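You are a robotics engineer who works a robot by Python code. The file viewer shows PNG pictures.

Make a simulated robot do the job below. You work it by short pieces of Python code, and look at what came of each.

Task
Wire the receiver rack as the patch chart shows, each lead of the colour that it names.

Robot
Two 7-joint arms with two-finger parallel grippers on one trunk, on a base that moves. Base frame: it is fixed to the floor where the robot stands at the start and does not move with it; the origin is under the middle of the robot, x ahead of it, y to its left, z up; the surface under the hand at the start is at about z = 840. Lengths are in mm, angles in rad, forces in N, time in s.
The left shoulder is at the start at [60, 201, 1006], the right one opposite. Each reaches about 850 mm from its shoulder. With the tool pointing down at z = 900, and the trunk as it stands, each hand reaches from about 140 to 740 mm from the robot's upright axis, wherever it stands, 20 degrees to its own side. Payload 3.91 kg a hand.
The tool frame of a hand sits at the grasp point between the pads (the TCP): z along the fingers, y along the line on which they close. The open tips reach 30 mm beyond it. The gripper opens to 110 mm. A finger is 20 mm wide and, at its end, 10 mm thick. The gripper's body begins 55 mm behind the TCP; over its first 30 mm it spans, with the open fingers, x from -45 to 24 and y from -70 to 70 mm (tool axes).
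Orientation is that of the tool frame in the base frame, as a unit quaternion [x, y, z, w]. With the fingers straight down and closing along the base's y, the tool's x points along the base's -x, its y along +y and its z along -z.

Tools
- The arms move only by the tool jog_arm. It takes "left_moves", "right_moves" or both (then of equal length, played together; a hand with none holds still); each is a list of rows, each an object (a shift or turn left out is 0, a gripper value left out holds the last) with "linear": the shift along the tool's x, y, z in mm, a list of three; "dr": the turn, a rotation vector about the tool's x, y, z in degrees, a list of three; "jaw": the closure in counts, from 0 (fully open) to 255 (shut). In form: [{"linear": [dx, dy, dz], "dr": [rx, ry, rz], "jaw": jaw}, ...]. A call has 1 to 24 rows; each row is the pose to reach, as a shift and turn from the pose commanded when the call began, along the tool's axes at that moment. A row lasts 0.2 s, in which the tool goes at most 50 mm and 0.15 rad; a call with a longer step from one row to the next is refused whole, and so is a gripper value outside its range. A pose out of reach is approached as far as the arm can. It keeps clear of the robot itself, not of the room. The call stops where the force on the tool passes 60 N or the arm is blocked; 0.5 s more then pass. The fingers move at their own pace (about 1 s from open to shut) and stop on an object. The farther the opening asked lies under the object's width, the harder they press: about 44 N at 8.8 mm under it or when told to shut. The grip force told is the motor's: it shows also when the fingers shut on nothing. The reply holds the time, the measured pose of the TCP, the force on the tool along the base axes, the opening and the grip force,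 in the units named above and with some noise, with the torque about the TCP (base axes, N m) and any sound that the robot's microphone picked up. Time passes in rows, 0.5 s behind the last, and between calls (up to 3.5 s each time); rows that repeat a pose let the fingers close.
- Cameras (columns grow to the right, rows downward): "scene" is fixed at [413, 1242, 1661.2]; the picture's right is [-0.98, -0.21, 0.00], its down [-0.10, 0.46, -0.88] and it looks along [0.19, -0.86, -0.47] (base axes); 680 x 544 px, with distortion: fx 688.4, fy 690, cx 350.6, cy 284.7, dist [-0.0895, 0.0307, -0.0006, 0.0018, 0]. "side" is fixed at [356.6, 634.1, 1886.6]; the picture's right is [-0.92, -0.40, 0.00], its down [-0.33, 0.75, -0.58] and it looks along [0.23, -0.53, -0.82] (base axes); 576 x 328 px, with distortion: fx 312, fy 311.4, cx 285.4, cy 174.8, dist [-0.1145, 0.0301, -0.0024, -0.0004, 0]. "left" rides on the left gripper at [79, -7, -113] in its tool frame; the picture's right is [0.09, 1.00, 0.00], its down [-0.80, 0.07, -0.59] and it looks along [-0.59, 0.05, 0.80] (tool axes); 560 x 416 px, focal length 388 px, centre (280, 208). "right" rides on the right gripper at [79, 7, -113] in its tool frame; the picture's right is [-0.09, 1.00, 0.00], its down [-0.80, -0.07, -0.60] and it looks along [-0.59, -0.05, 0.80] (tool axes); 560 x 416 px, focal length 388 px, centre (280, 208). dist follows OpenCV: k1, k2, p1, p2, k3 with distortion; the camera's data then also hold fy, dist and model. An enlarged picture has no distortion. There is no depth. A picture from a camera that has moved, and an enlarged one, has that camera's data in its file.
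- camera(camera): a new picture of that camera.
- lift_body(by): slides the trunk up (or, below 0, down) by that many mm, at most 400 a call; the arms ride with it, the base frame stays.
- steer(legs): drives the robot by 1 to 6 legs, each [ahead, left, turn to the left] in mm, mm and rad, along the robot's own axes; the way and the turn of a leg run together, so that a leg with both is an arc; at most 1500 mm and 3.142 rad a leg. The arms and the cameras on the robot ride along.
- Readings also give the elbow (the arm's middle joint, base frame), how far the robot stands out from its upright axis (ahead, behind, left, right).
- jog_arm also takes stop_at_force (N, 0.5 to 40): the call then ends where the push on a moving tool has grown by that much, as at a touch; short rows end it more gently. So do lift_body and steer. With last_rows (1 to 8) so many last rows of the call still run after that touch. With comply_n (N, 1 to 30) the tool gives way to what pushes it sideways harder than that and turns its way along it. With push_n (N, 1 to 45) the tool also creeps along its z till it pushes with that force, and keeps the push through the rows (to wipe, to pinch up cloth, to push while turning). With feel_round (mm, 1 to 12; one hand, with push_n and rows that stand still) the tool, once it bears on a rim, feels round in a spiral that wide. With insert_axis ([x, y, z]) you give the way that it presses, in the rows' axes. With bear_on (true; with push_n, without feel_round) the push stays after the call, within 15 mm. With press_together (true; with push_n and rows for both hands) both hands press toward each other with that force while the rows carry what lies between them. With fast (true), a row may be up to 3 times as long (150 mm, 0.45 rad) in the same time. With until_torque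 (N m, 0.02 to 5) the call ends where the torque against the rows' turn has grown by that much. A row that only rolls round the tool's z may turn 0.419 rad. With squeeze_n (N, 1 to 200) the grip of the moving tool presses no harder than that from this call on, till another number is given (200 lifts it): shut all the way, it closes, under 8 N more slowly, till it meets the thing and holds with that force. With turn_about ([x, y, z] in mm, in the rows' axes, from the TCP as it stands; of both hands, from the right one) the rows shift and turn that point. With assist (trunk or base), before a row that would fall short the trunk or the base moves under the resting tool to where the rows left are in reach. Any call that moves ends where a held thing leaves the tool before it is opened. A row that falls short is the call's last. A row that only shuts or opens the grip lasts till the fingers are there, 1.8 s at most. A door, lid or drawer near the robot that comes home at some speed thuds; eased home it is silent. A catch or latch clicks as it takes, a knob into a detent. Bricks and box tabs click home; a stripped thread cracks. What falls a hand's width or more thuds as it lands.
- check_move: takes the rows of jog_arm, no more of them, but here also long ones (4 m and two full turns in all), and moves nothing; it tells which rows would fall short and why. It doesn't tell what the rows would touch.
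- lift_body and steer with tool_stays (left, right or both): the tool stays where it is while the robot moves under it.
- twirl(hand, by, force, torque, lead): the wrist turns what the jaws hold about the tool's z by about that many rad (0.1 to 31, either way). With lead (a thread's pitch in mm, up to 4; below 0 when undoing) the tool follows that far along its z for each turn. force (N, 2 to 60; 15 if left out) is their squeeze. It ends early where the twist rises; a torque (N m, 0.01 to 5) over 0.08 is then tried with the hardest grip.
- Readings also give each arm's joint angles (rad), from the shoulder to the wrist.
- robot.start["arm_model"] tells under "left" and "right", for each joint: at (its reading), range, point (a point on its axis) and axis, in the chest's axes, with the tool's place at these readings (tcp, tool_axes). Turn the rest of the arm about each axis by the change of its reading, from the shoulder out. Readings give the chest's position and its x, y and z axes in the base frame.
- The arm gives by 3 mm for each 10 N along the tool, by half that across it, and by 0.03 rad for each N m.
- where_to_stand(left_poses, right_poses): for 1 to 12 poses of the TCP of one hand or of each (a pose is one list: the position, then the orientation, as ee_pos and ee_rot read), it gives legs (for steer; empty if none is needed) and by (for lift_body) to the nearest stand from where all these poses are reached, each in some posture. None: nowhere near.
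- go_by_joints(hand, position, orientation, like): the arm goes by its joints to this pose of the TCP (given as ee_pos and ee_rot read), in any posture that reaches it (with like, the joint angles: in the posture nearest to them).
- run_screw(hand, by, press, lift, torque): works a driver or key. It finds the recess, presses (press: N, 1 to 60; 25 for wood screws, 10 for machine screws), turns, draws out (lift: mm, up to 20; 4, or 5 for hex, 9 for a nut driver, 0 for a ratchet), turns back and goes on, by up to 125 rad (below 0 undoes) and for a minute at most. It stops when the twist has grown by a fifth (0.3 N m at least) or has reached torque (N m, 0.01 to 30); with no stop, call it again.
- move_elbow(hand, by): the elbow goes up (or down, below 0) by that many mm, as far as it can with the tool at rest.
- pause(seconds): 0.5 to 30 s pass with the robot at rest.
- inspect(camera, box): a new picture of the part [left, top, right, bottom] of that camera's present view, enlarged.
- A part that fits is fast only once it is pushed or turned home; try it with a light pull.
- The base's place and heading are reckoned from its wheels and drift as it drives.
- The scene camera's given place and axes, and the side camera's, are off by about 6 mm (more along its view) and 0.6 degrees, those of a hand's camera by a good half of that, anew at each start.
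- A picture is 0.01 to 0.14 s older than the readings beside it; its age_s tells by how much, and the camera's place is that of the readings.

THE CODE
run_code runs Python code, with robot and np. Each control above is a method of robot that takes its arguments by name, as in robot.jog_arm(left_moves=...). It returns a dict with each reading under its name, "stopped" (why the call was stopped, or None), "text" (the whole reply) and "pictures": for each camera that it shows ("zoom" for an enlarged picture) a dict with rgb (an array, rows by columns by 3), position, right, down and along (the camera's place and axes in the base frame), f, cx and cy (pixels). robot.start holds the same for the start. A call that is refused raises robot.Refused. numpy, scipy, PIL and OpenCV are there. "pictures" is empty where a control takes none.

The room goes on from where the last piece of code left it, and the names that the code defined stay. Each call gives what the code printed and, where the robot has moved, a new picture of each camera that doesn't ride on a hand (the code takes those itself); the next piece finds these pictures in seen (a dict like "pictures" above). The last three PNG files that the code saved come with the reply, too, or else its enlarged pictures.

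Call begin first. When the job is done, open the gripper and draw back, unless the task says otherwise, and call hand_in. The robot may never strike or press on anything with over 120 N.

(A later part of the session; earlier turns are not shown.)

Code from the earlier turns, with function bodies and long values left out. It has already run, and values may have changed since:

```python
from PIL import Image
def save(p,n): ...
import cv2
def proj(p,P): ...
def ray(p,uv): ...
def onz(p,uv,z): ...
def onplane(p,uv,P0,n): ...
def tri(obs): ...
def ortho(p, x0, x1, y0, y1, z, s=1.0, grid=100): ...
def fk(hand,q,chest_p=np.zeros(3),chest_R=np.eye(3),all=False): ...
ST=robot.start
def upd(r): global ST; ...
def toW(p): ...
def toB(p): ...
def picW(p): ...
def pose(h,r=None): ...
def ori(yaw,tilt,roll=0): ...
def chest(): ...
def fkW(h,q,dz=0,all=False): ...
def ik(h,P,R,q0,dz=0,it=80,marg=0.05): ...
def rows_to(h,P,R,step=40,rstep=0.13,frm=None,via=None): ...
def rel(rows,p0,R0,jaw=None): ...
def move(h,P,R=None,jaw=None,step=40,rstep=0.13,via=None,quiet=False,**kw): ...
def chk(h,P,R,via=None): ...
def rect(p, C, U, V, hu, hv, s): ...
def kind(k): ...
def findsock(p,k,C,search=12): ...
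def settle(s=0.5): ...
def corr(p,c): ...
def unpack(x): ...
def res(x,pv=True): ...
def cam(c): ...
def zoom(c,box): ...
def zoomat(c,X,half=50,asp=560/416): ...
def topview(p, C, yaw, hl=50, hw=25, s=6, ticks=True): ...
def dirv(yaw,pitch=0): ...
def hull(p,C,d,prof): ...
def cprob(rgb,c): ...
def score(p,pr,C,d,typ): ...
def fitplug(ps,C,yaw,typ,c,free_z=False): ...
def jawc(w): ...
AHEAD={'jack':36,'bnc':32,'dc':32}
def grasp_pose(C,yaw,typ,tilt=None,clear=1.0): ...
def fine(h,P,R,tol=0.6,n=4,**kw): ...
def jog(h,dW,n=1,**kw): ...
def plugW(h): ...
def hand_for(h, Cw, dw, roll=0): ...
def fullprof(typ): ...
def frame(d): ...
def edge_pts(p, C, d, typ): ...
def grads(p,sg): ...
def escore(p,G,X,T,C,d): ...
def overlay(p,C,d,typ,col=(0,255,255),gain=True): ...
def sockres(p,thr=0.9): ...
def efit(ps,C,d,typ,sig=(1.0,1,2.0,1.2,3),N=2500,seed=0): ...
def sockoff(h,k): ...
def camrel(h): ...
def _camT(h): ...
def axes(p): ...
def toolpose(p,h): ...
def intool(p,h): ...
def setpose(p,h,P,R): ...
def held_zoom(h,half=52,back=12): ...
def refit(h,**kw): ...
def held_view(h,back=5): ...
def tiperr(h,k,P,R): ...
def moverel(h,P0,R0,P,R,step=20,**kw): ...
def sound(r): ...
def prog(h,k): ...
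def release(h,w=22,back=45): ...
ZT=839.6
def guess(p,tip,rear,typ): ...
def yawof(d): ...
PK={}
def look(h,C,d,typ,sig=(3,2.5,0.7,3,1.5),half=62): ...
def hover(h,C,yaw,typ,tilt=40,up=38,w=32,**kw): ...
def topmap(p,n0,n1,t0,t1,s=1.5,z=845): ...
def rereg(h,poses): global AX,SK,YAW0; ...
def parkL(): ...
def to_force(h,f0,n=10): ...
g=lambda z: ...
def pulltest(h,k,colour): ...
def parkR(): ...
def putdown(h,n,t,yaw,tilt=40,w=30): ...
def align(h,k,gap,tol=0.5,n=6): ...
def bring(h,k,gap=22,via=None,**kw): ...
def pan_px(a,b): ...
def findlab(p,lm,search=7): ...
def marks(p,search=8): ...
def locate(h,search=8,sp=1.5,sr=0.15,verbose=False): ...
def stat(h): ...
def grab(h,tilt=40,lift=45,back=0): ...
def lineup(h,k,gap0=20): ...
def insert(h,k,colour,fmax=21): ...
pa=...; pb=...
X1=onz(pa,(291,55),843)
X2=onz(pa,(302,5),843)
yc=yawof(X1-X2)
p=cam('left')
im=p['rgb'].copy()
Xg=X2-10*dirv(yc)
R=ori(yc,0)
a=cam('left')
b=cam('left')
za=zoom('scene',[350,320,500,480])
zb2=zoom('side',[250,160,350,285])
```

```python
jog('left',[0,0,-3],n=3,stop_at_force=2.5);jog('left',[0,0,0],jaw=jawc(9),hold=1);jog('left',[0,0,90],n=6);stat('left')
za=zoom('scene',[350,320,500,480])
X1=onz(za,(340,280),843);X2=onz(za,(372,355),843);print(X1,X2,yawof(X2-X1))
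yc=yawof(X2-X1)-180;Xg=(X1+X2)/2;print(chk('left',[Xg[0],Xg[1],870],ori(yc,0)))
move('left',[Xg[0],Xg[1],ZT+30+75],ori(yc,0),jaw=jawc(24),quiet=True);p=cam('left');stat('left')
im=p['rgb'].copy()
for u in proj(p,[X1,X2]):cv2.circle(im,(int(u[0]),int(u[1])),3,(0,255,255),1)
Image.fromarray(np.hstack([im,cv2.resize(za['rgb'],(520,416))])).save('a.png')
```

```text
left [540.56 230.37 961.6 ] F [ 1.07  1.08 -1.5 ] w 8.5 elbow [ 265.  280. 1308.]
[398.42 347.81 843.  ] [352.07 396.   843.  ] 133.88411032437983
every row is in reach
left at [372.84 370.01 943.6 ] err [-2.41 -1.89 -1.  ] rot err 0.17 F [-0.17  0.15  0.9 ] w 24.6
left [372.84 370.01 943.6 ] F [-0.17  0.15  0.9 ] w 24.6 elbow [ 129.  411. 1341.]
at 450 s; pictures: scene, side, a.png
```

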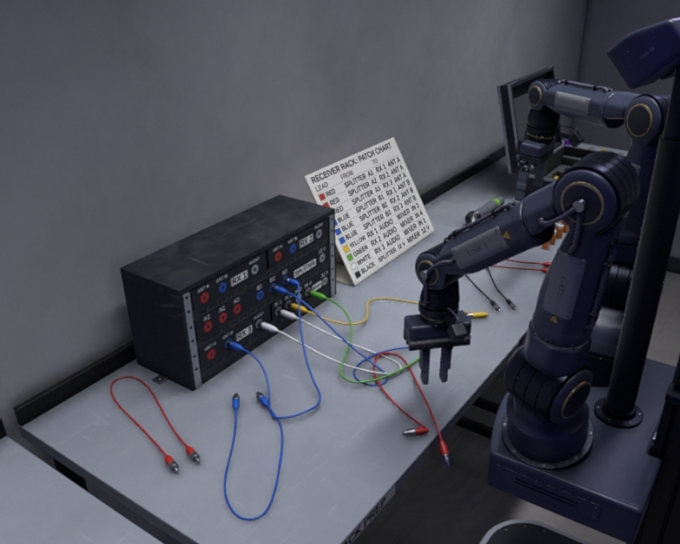

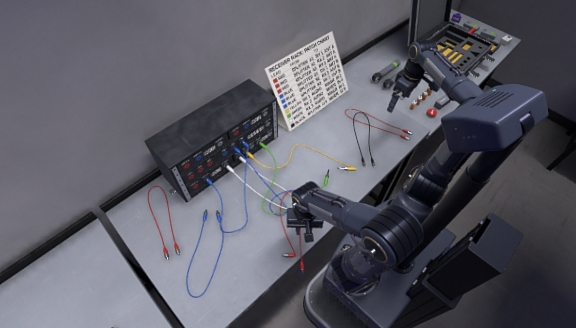

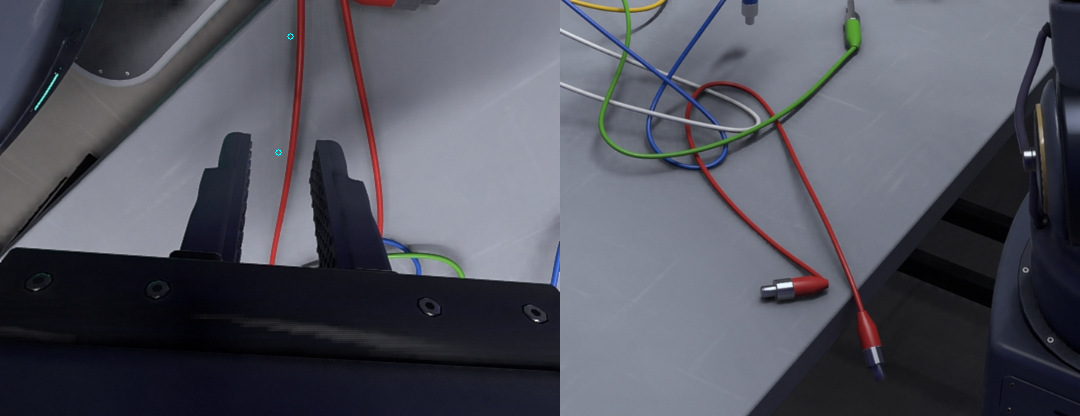

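```python
za=zoom('scene',[340,310,500,440]);zb2=zoom('side',[255,165,345,245])
Image.fromarray(np.hstack([cv2.resize(za['rgb'],(600,481)),cv2.resize(zb2['rgb'],(600,int(600*zb2['rgb'].shape[0]/zb2['rgb'].shape[1])))[:481] if False else np.pad(zb2['rgb'],((0,481-zb2['rgb'].shape[0]),(0,0),(0,0)))])).save('a.png');print(ST['text'][-120:])
```

```text
ition: [164.9, 128.5, 1005.2]
chest axes: [[0.9281, -0.3722, -0.0008], [0.3722, 0.9281, 0.0004], [0.0006, -0.0006, 1.0]]
at 450 s; pictures: a.png
```

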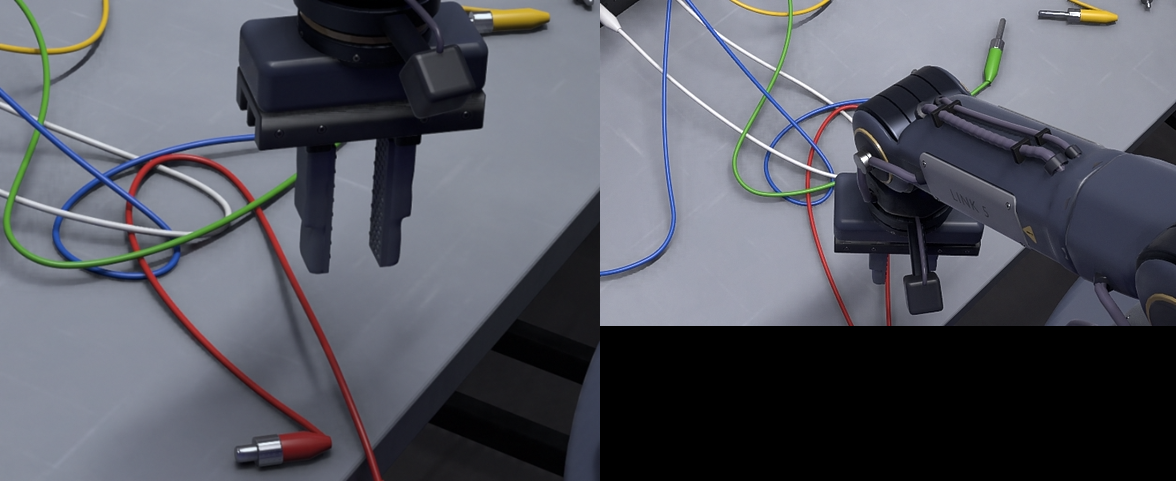

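```python
def upd(r):
    global ST
    if 'left_ee_pos' in r: ST=r
    if r.get('stopped') and 'as much as was asked' not in r['stopped']: print('STOPPED:',r['stopped'])
    s=[l for l in r['text'].split('\n') if l.startswith('heard') and l!='heard: snap']
    if s:print(s)
    return r
X1=onz(p,(293,130),843);X2=onz(p,(301,40),843);yc=yawof(X1-X2);Xg=0.3*X1+0.7*X2;print(Xg,yc)
R=ori(yc,0);move('left',[Xg[0],Xg[1],ZT+30+12],R,jaw=jawc(18),quiet=True,step=20);r=jog('left',[0,0,-17],n=14,stop_at_force=2.5);print(bool(r['stopped']));stat('left')
jog('left',[0,0,0.6]);jog('left',[0,0,0],jaw=255,hold=1,squeeze_n=15);stat('left')
if 1.5<ST['left_grip_width']<5.5:
    jog('left',[0,0,45],n=4,stop_at_force=5)
    move('left',[470,455,915],ori(yc-40,0),step=20,rstep=0.08,quiet=True)
save(zoom('scene',[310,300,500,480]),'a.png')
```

```text
[367.53 388.62 843.  ] -44.12654118872232
True
left [368.97 389.48 871.3 ] F [-1.18 -2.42  2.  ] w 18.5 elbow [ 205.  395. 1342.]
left [369.51 388.94 871.2 ] F [0.  0.  0.5] w 3.6 elbow [ 205.  396. 1342.]
at 462 s; pictures: scene, side, a.png
```

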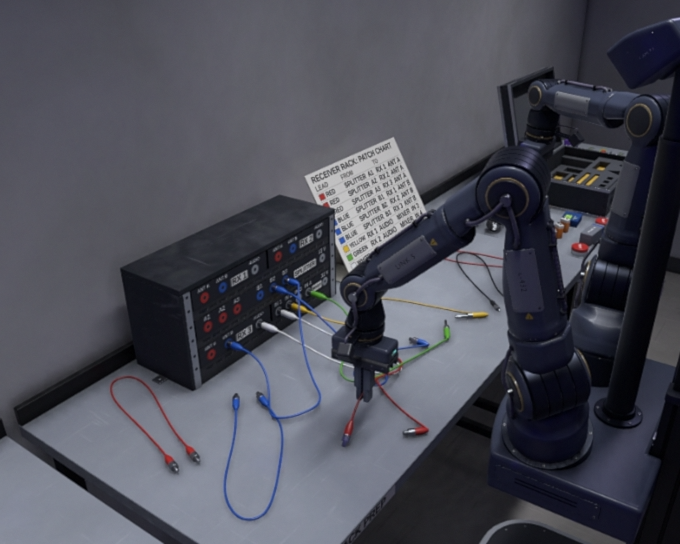

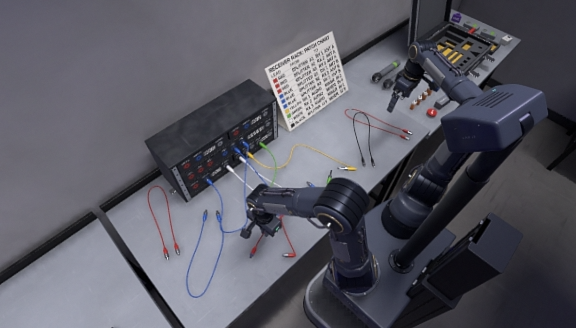

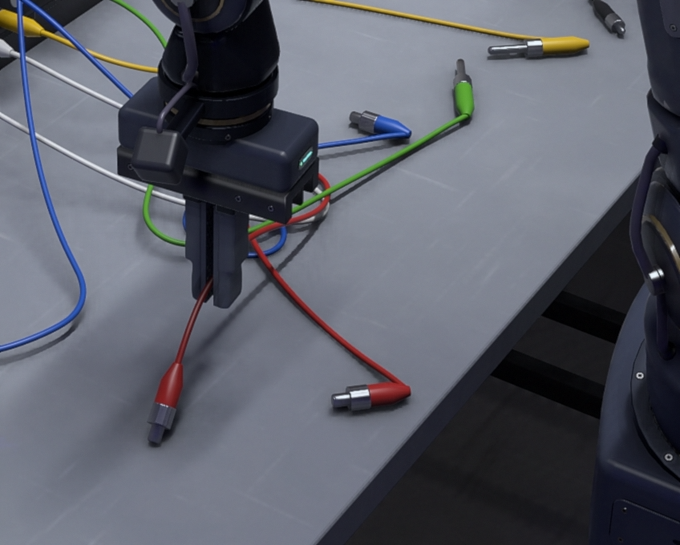

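```python
R=ori(yc-60,0);move('left',[478,462,ZT+30+10],R,step=12,rstep=0.08,quiet=True);jog('left',[0,0,-13],n=10,stop_at_force=2.5);jog('left',[0,0,1]);jog('left',[0,0,0],jaw=jawc(26),hold=2,squeeze_n=200)
jog('left',[0,0,100],n=6);stat('left')
move('left',[450,190,985],ori(-15,10),jaw=0,quiet=True,via=[(np.array([470,400,1010.]),ori(-70,5))]);p=cam('left');save(p,'a.png')
```

```text
left [477.67 459.71 972.  ] F [0.32 0.02 0.8 ] w 25.6 elbow [ 210.  459. 1334.]
at 473 s; pictures: scene, side, a.png
```

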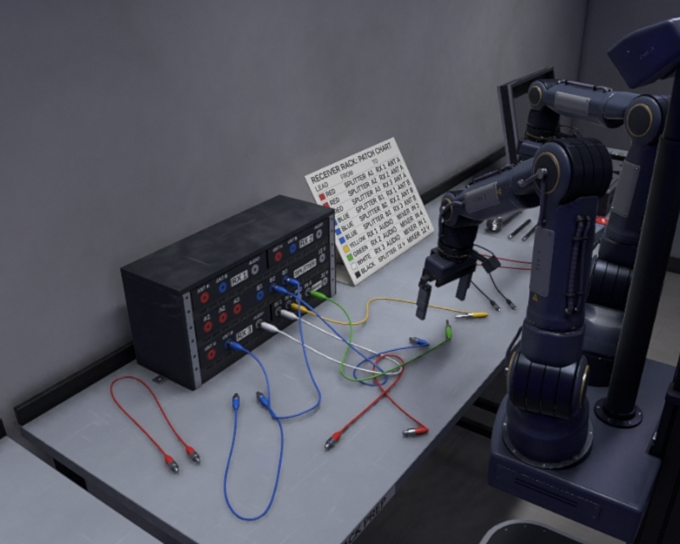

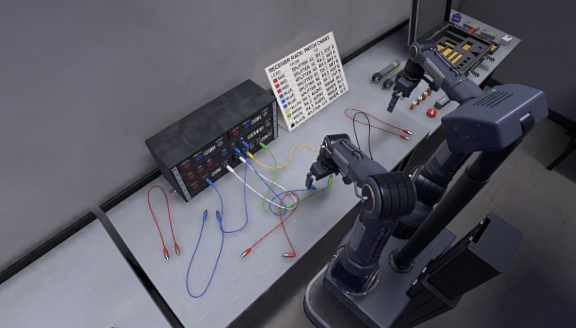

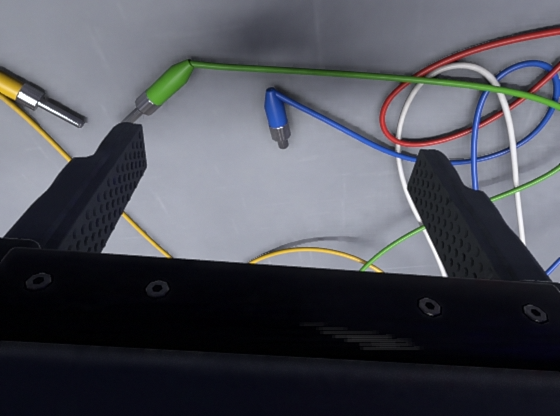

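```python
C,yaw=guess(p,(284,147),(272,89),'bnc');P,R=grasp_pose(C,yaw,'bnc');t=chk('left',P,R);print(t)
if t.startswith('every'):Image.fromarray(hover('left',C,yaw,'bnc',w=22)).save('a.png');stat('left')
```

```text
guess [523.56 177.06 847.1 ] 0.2 len 48.5 47.8
every row is in reach
left at [482.07 174.93 906.1 ] err [-1.44 -2.01 -1.91] rot err 0.43 F [ 0.09 -0.5   0.6 ] w 22.0
efit d(along,side,up,yaw,pitch) [-0.68 -0.01 -0.51  1.6  -0.52] score 0.31
plug [522.87 177.56 846.43] 1.8
left [482.07 174.93 906.1 ] F [ 0.09 -0.5   0.6 ] w 22.0 elbow [ 161.  227. 1309.]
at 475 s; pictures: scene, side, a.png
```

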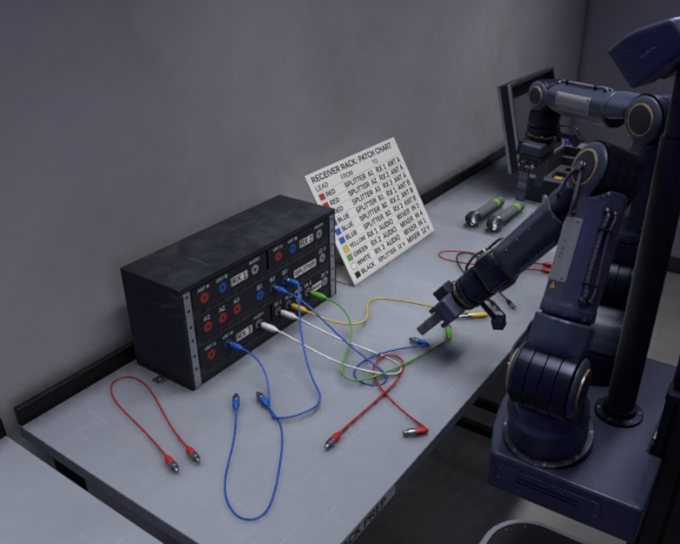

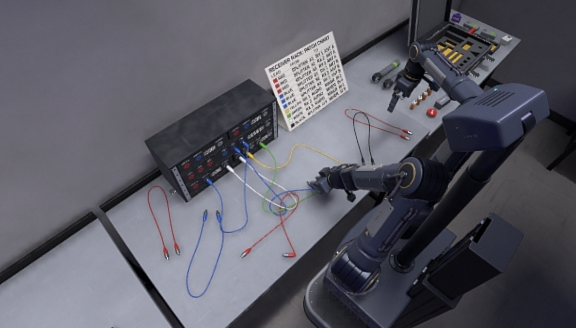

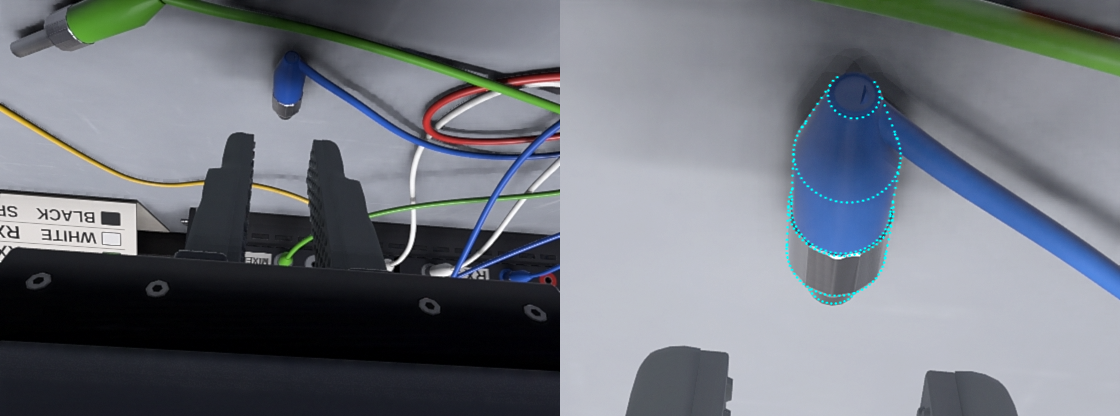

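```python
def turn(h,C,yaw,typ,dyaw,to,ah=20,w=21,lift=25):
    old=AHEAD[typ];AHEAD[typ]=ah
    try:
        im=hover(h,C,yaw,typ,tilt=0,w=w,up=42)
        if np.linalg.norm(PK[h]['C']-C)>6:print('fit moved');return im
        if grab(h,tilt=0,lift=lift):
            P,R=pose(h);move(h,[to[0],to[1],P[2]],ori(yaw+dyaw,0),step=20,rstep=0.1,quiet=True);putdown(h,to[0],to[1],yaw+dyaw,tilt=0,w=26)
    finally:AHEAD[typ]=old
    return im
C=PK['left']['C'].copy();C[2]=847
jog('left',[0,0,30]);im=turn('left',C,1.8,'bnc',-62,(560,140))
Image.fromarray(np.vstack([im,hover('left',np.array([561.5,137.4,847]),-60,'bnc',w=24)])).save('a.png')
```

```text
left at [514.63 179.77 913.1 ] err [2.85 2.56 0.5 ] rot err 0.40 F [ 0.78 -0.87  0.6 ] w 21.1
efit d(along,side,up,yaw,pitch) [-0.94 -0.77 -0.17 -0.09  0.77] score 0.37
plug [521.95 176.74 847.07] 1.7
touch [-0.69  0.79  1.93]
left [517.89 175.7  894.6 ] F [0.46 0.19 0.5 ] w 12.4 elbow [ 334.  335. 1295.]
left [558.64 141.04 871.7 ] F [-0.24 -0.21 -0.1 ] w 12.4 elbow [ 389.  340. 1251.]
efit d(along,side,up,yaw,pitch) [ 0.1  -2.14 -0.06  0.76 -0.04] score 0.32
plug [559.9  136.36 846.93] -59.2
at 494 s; pictures: scene, side, a.png
```

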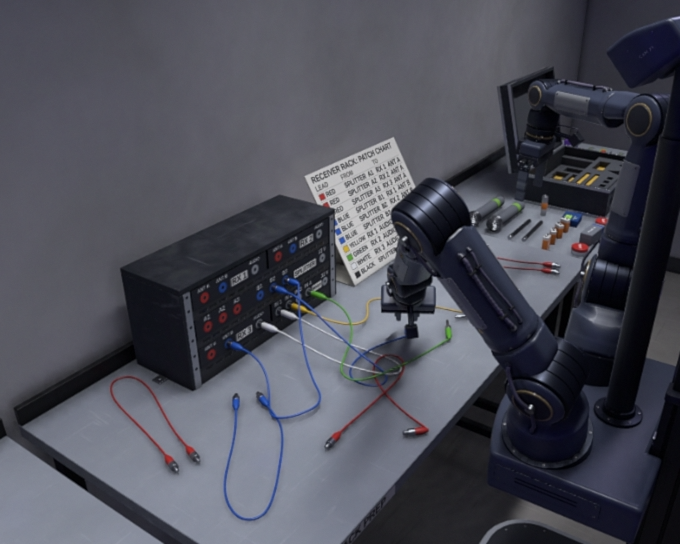

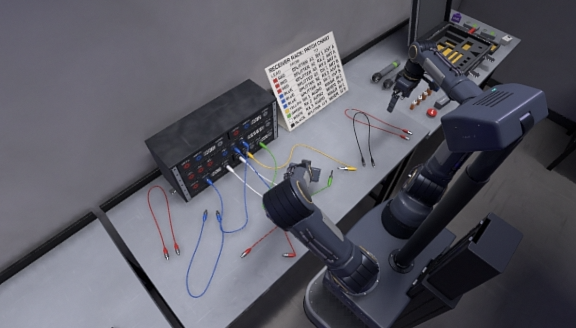

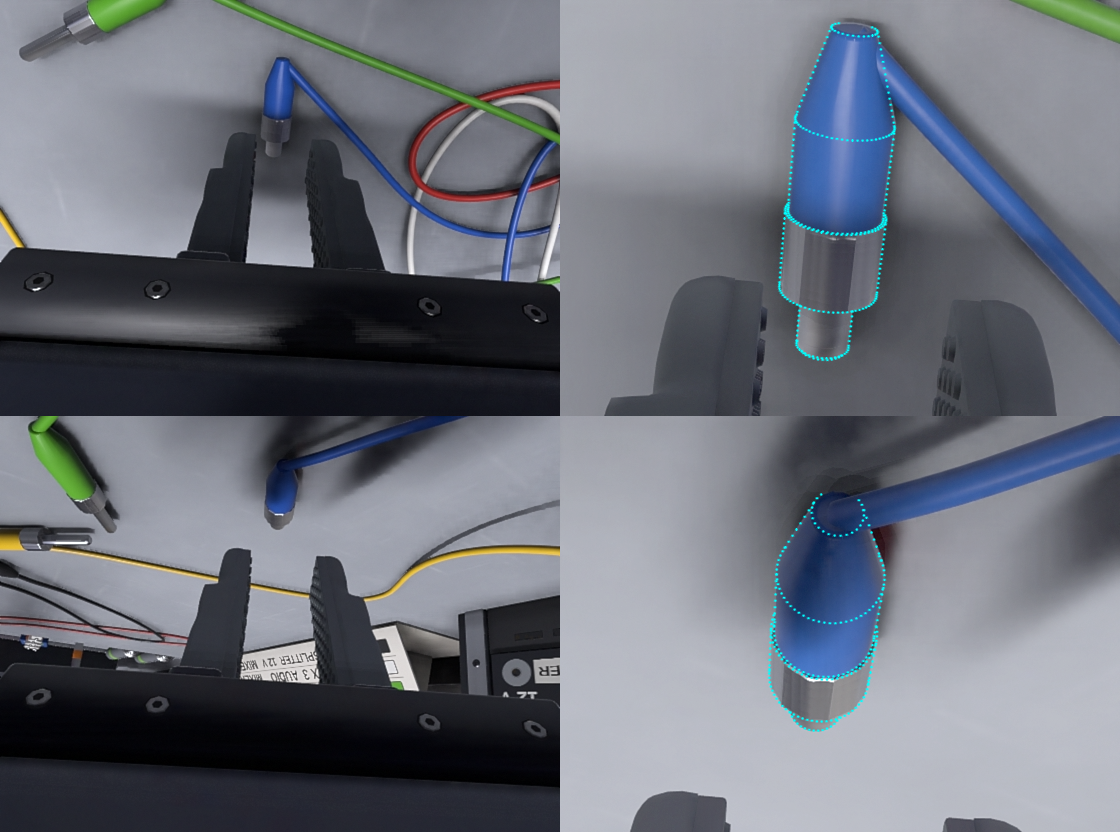

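```python
if grab('left',lift=60):
    move('left',[620,230,1050],ori(-15,40),step=20,quiet=True,stop_at_force=4);stat('left')
save(zoom('scene',[250,270,500,470]),'a.png')
```

```text
touch [0.04 0.6  0.56]
left [544.58 163.29 930.  ] F [-0.02  0.32  0.5 ] w 12.6 elbow [ 332.  469. 1286.]
left at [ 616.82  232.49 1051.5 ] err [-3.18  2.49  1.5 ] rot err 0.28 F [-0.11 -0.8   0.1 ] w 12.6
left [ 616.82  232.49 1051.5 ] F [-0.11 -0.8   0.1 ] w 12.6 elbow [ 243.  404. 1336.]
at 509 s; pictures: scene, side, a.png
```

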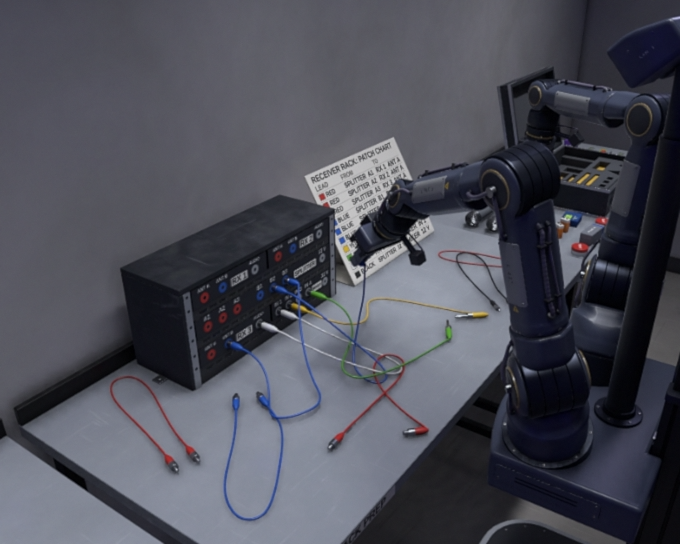

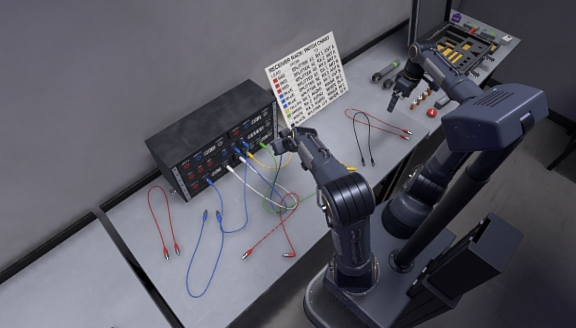

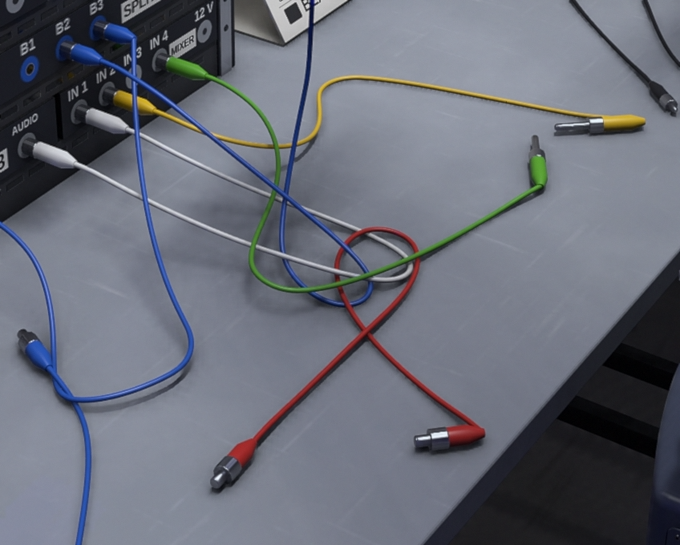

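```python
bring('left','R2B',gap=50,stop_at_force=4);stat('left');e=lineup('left','R2B');stat('left')
```

```text
left [ 700.52  246.36 1046.4 ] F [ 0.07 -0.19  0.6 ] w 12.6 elbow [ 292.  350. 1315.]
efit d(along,side,up,yaw,pitch) [-0.13  0.22 -2.14  0.31 -0.15] score 0.28
locate ['R1U', 'R2A', 'R2U', 'B1', 'S12', 'lR1U', 'lR2U', 'lB1', 'lB2', 'lB3', 'lS12', 'lR3U', 'lRX2', 'lSPa', 'lSPb'] shift [-0.44 -0.75 -0.58] [ 0.07  0.01 -0.07] rms 0.04
  tip [-3.79  0.11  0.12  0.38  0.12] sockets 15 tries 3
left [ 744.23  248.7  1049.7 ] F [ 0.04 -0.09  0.3 ] w 12.6 elbow [ 324.  346. 1300.]
at 516 s; pictures: scene, side, a.png
```

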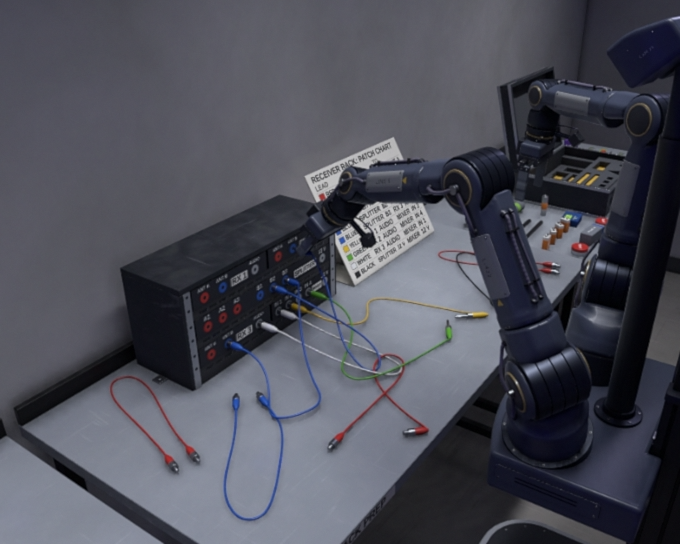

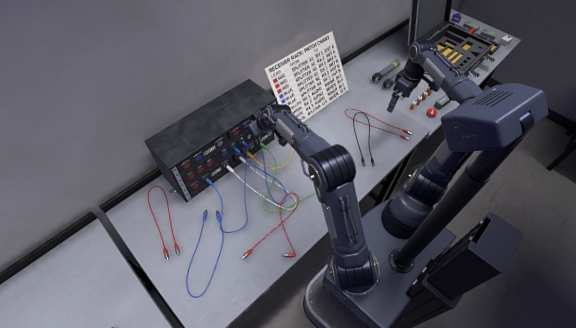

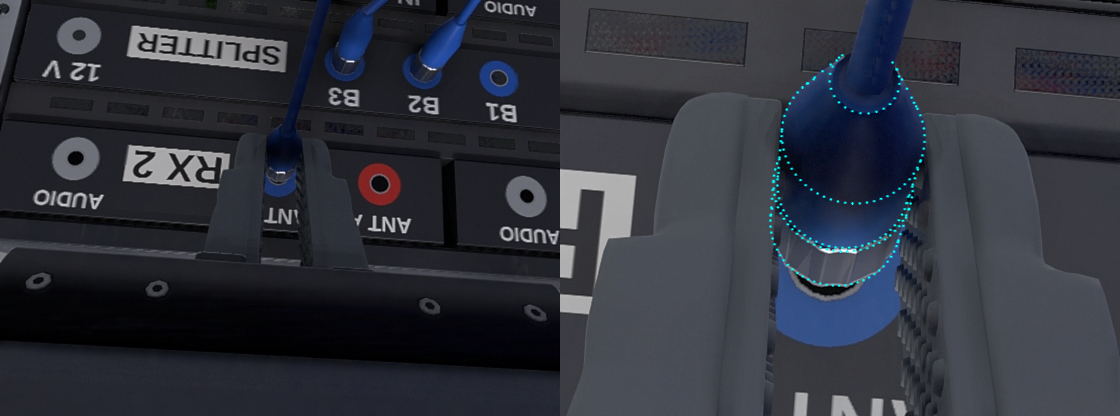

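```python
if insert('left','R2B','blue'):
    release('left',w=24);move('left',[600,300,1120],ori(0,25),quiet=True)
    move('left',[450,450,1000],ori(70,5),jaw=0,quiet=True);p=cam('left');save(p,'a.png');stat('left');print(ST['left_joint angles'])
```

```text
depth [ 2.73  0.42 -0.05  0.55 -0.28] 14 F [-3.33  1.03 -2.8 ] M [0.05 0.16 0.04] []
  depth [10.66  0.45 -0.22  0.5  -0.91] 12 F [-7.49  1.18  0.3 ] M [0.04 0.14 0.02] ['heard: snap']
  depth [10.67  0.48 -0.1   0.59  0.06] 12 F [ 6.66  0.86 -4.9 ] M [0.04 0.03 0.04] []
left [ 732.66  246.62 1086.  ] F [ 0.04 -0.63  0.5 ] w 24.7 elbow [ 314.  355. 1309.]
left at [ 596.84  300.89 1117.7 ] err [-3.16  0.89 -2.3 ] rot err 0.71 F [-0.78 -0.75  0.  ] w 24.7
left [ 449.72  450.68 1000.5 ] F [-0.43  0.26  0.5 ] w 109.7 elbow [ 165.  500. 1324.]
[-0.752, 0.0, -0.677, 2.014, -0.469, 1.173, 1.485]
at 532 s; pictures: scene, side, a.png
```

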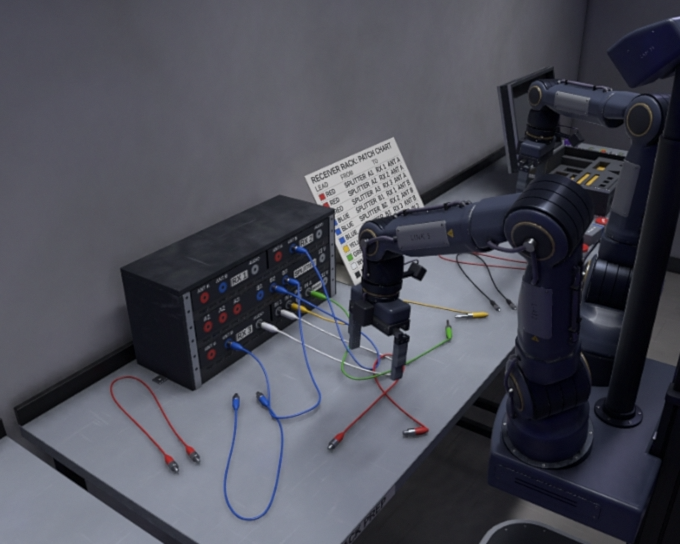

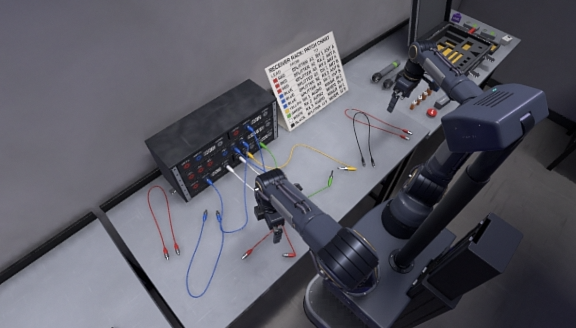

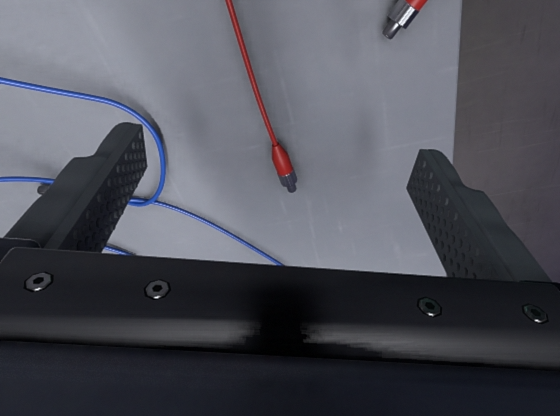

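```python
RG=guess(p,(292,191),(276,146),'bnc')
sc=zoom('scene',[395,410,445,450]);a=onz(sc,(105,300),847)
move('left',[385,435,950],ori(45,0),jaw=0,quiet=True);p=cam('left');save(p,'a.png');stat('left')
```

```text
guess [471.45 558.82 847.1 ] 92.1 len 46.8 47.8
left [384.68 432.28 949.7 ] F [ 0.35 -0.07 -0.6 ] w 109.7 elbow [ 132.  523. 1314.]
at 533 s; pictures: scene, side, a.png
```

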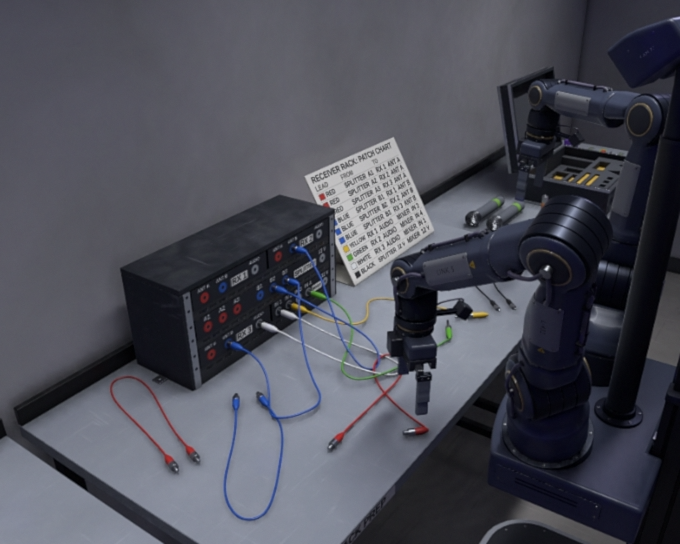

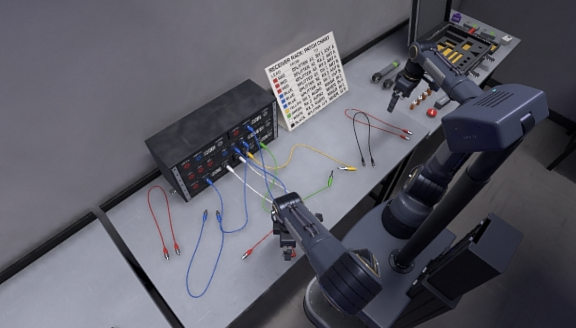

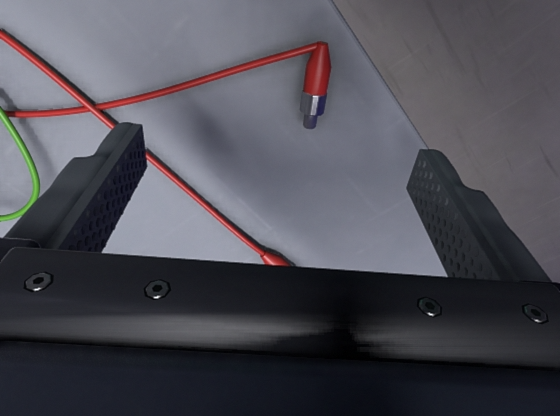

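```python
C,yaw=guess(p,(309,127),(322,42),'bnc');im=turn('left',C,yaw,'bnc',80-yaw,(425,485),ah=26,w=24)
C=np.array([425,485,847])+9*dirv(80);P,R=grasp_pose(C,80,'bnc');t=chk('left',P,R);print(t)
if t.startswith('every'):Image.fromarray(hover('left',C,80,'bnc',w=26)).save('a.png');stat('left')
```

```text
guess [376.51 454.17 847.1 ] 44.8 len 48.4 47.8
left at [365.79 444.6  913.8 ] err [1.41 2.48 1.2 ] rot err 0.17 F [-0.11 -0.26 -0.3 ] w 24.2
efit d(along,side,up,yaw,pitch) [-1.07 -0.24 -0.64  0.07  0.4 ] score 0.26
plug [375.9  453.26 846.58] 44.9
touch [0.61 0.78 0.62]
left [369.9  447.23 896.1 ] F [-0.06 -0.13 -0.2 ] w 12.6 elbow [ 158.  501. 1325.]
left [426.7  484.96 871.5 ] F [ 0.95 -0.48  1.4 ] w 12.6 elbow [ 243.  449. 1331.]
every row is in reach
efit d(along,side,up,yaw,pitch) [-1.68  2.02  0.15  0.58  1.28] score 0.06
plug [424.1  492.59 847.55] 80.6
left [419.08 454.16 907.  ] F [ 0.13 -0.59  0.  ] w 25.8 elbow [ 247.  358. 1334.]
at 551 s; pictures: scene, side, a.png
```

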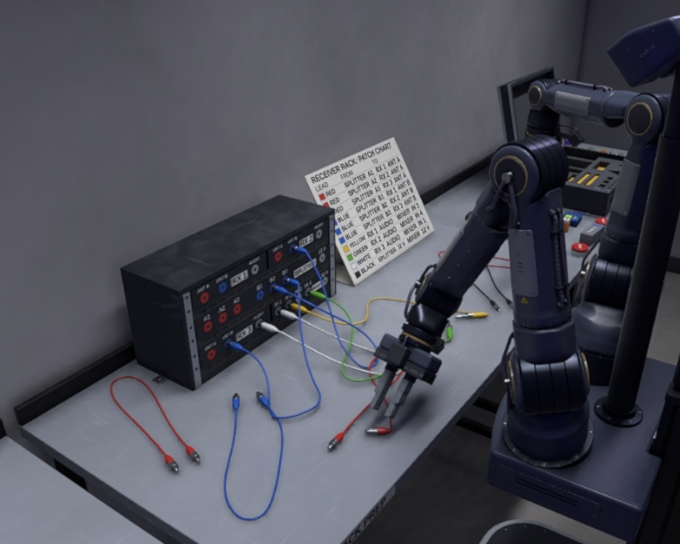

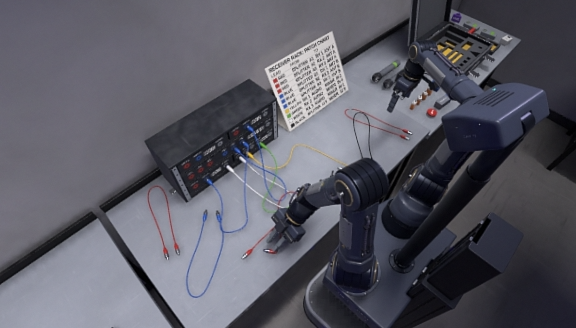

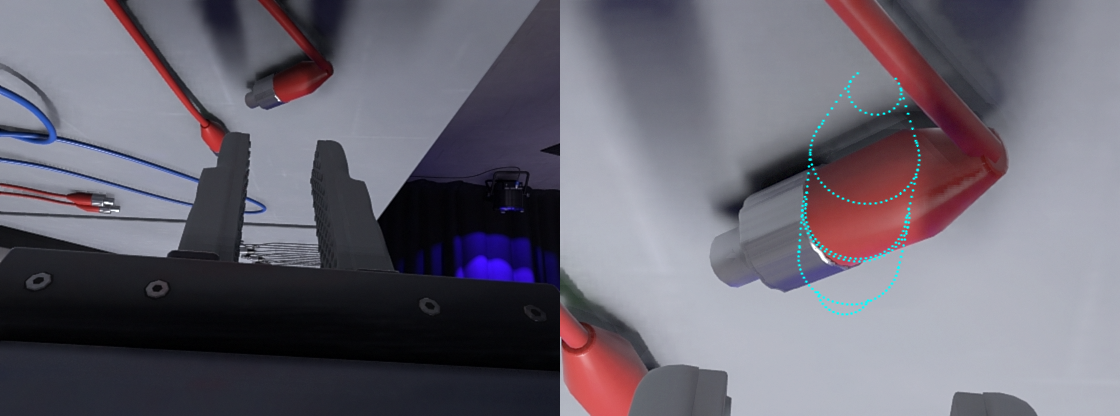

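```python
p=cam('left');C,yaw=guess(p,(248,101),(332,69),'bnc');P,R=grasp_pose(C,yaw,'bnc');t=chk('left',P,R);print(t)
if t.startswith('every'):Image.fromarray(hover('left',C,yaw,'bnc',w=26)).save('a.png');stat('left')
```

```text
guess [434.53 488.82 847.1 ] 33.8 len 48.9 47.8
left hand would fall short: row 1 (row 1: joint 4 at its end (1 is at the shoulder); short by 11.0 mm and 0.192 rad; the last pose is in reach with the trunk moved by -100.0 mm; with assist the robot looks for a place from which the rows are in reach)
at 551 s; pictures: scene, side
```

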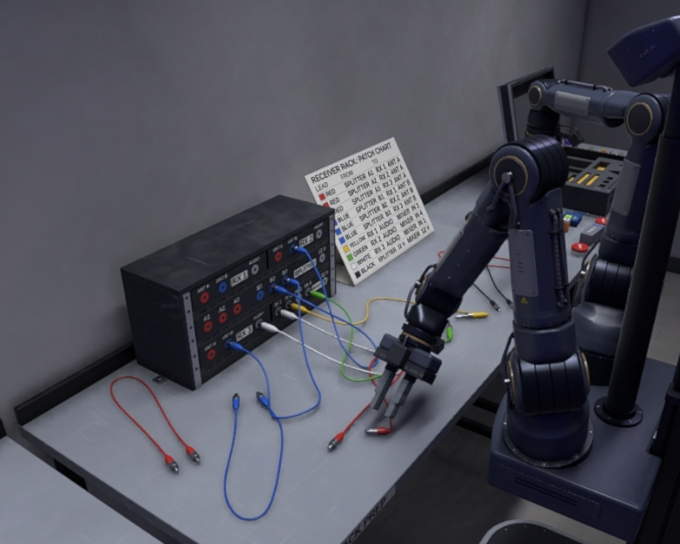

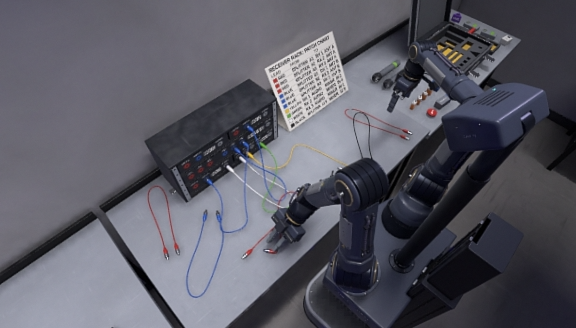

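```python
jog('left',[20,0,70],n=3);upd(robot.steer(legs=[[-65,0,0]]));print(chest()[0])
P,R=grasp_pose(C,yaw,'bnc');t=chk('left',P,R);print(t)
if t.startswith('every'):Image.fromarray(hover('left',C,yaw,'bnc',w=26)).save('a.png');stat('left')
```

```text
[  39.54  181.64 1008.4 ]
every row is in reach
efit d(along,side,up,yaw,pitch) [ 0.95  0.04 -0.61  1.77 -0.4 ] score 0.29
plug [434.98 489.84 846.36] 35.6
left [400.34 467.73 906.3 ] F [-0.91  0.93 -0.7 ] w 25.8 elbow [ 147.  438. 1340.]
at 555 s; pictures: scene, side, a.png
```

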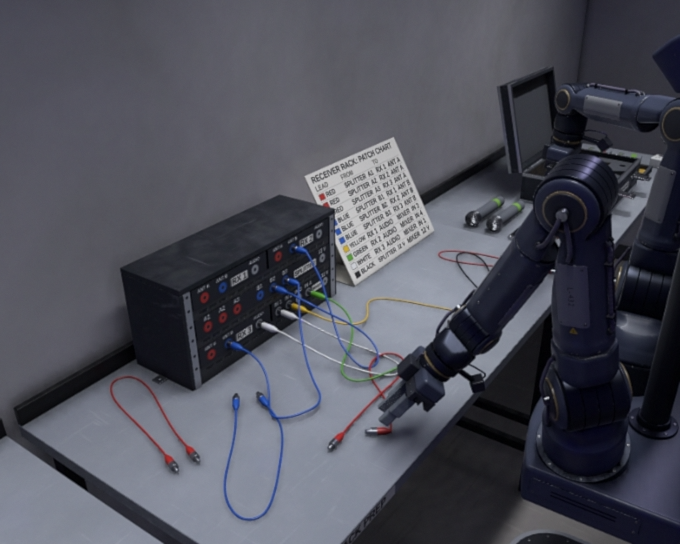

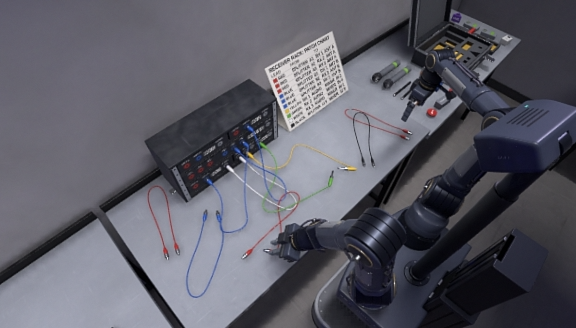

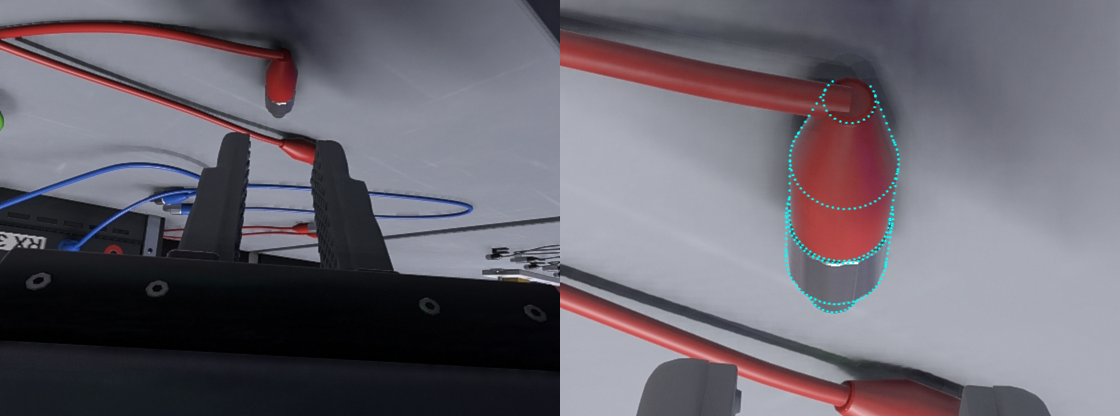

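```python
if grab('left',lift=90):
    move('left',[600,515,975],ori(5,40),step=20,quiet=True);stat('left')
    bring('left','R3A',gap=50);lineup('left','R3A');stat('left')
```

```text
touch [-0.4  -3.18  1.13]
left [407.95 468.11 960.8 ] F [ 0.3 -0.2  0.1] w 12.4 elbow [  95.  505. 1324.]
left [600.16 516.11 974.8 ] F [-0.45  0.57  0.4 ] w 12.4 elbow [ 210.  499. 1306.]
efit d(along,side,up,yaw,pitch) [ 0.16 -0.05 -1.93 -0.86  1.62] score 0.26
locate ['lR3B', 'lRX3'] shift [ 0.08  0.28 -0.75] [ 0.02  0.   -0.12] rms 0.03
  tip [-4.36  0.31  0.28 -0.07 -0.01] sockets 2 tries 1
left [749.81 518.65 920.5 ] F [-0.74 -0.84 -0.1 ] w 12.4 elbow [ 334.  511. 1213.]
at 570 s; pictures: scene, side, a.png
```

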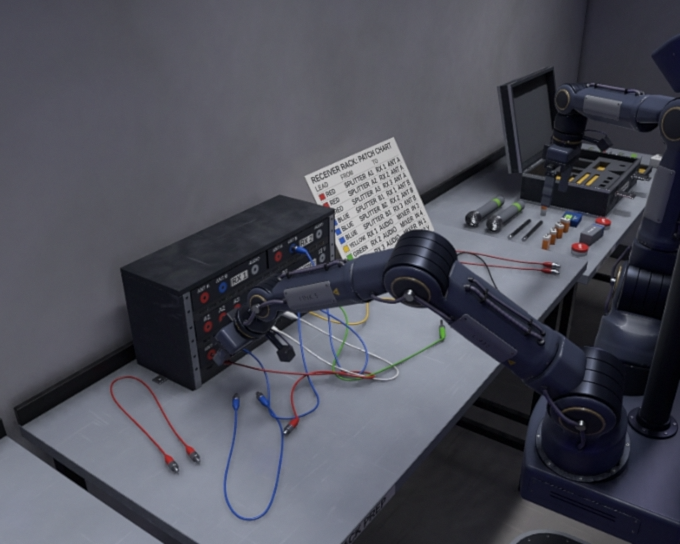

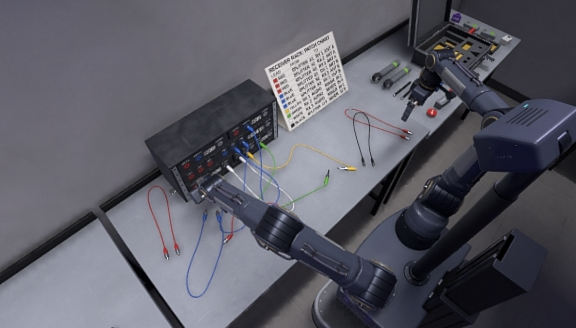

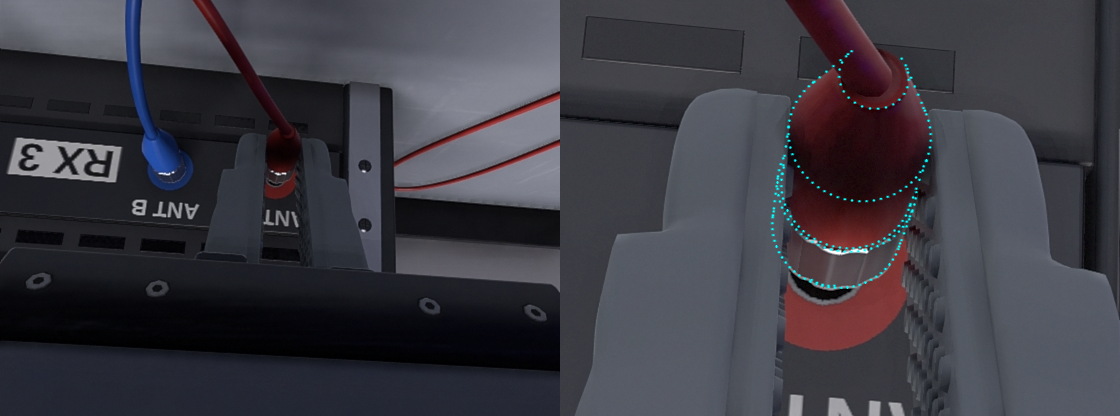

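```python
if insert('left','R3A','red'):
    release('left',w=24);move('left',[640,520,1030],ori(10,25),quiet=True)
    move('left',[540,480,1010],ori(80,0),jaw=0,quiet=True);p=cam('left');stat('left')
    Image.fromarray(np.hstack([p['rgb'],cv2.resize(zoom('scene',[200,320,420,496])['rgb'],(520,416))])).save('a.png')
```

```text
depth [ 2.17  0.06 -0.09 -0.15 -0.33] 2 F [-5.06 -1.61  0.4 ] M [-0.06  0.09 -0.04] []
  depth [ 8.95  0.06 -0.09 -0.04 -0.67] 2 F [-4.63  0.5   2.9 ] M [-0.03  0.04 -0.01] ['heard: snap']
  depth [ 8.9   0.1  -0.    0.29  0.09] 2 F [ 5.02 -0.67 -0.2 ] M [-0.01 -0.08 -0.05] []
left [733.62 518.69 953.  ] F [ 0.54  0.54 -0.6 ] w 24.3 elbow [ 315.  516. 1231.]
left at [ 542.25  481.38 1012.4 ] err [2.25 1.38 2.4 ] rot err 0.30 F [ 0.15 -0.37 -0.1 ] w 109.8
left [ 542.25  481.38 1012.4 ] F [ 0.15 -0.37 -0.1 ] w 109.8 elbow [ 239.  464. 1304.]
at 584 s; pictures: scene, side, a.png
```

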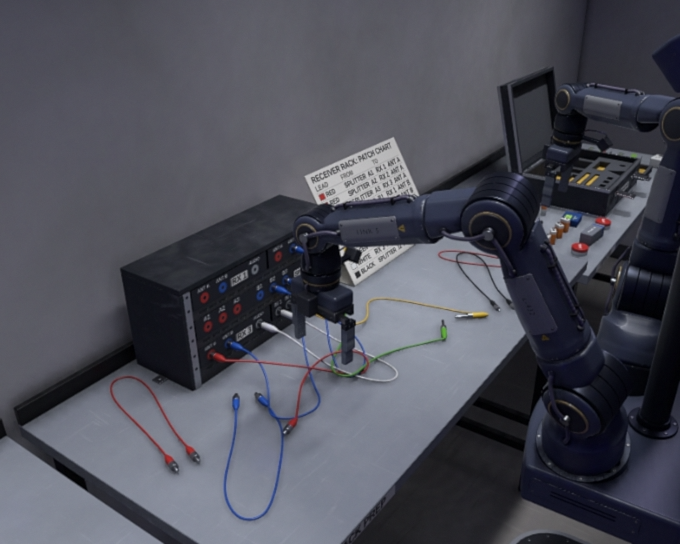

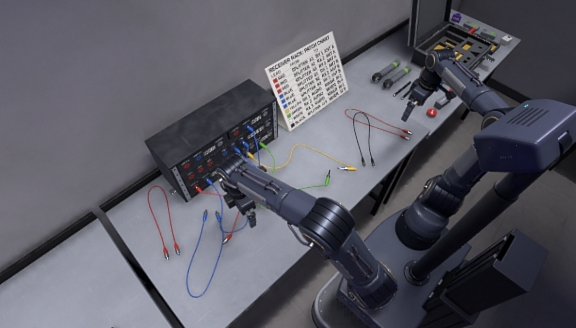

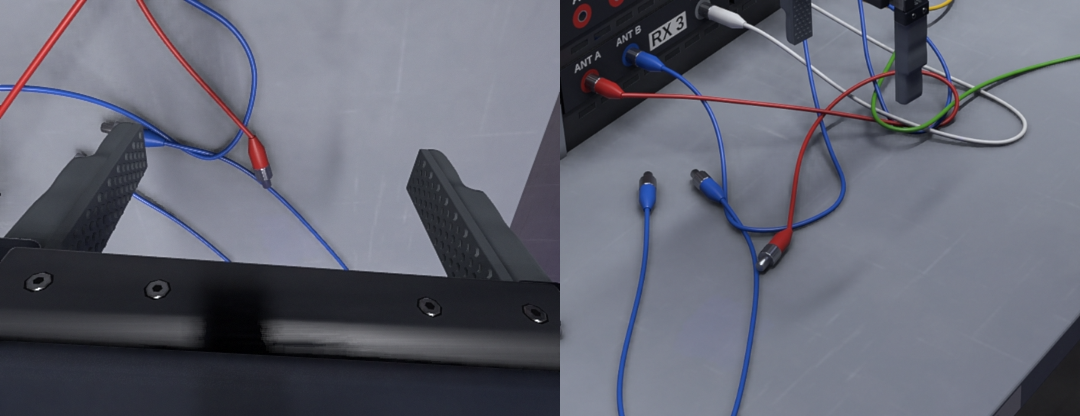

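```python
C,yaw=guess(p,(267,187),(252,137),'bnc')
move('left',[C[0]-5,C[1],945],ori(20,0),jaw=0,quiet=True);z1=zoomat('left',C-12*dirv(yaw),62)
move('left',[C[0],C[1]-10,945],ori(yaw,0),jaw=0,quiet=True);z2=zoomat('left',C-12*dirv(yaw),62)
C2,d2=efit([z1,z2],C,dirv(yaw),'bnc',sig=(3,2.5,2.5,4,6),N=5000);print(C2,d2,yawof(d2))
Image.fromarray(np.hstack([overlay(z1,C2,d2,'bnc'),overlay(z2,C2,d2,'bnc')])).save('a.png')
```

```text
guess [562.64 571.36 847.1 ] 98.7 len 47.6 47.8
efit d(along,side,up,yaw,pitch) [ 0.91 -0.25  0.37  0.47 -2.13] score 0.31
[562.61 572.27 846.8 ] [-0.16  0.99 -0.04] 99.14175571496601
at 589 s; pictures: scene, side, a.png
```

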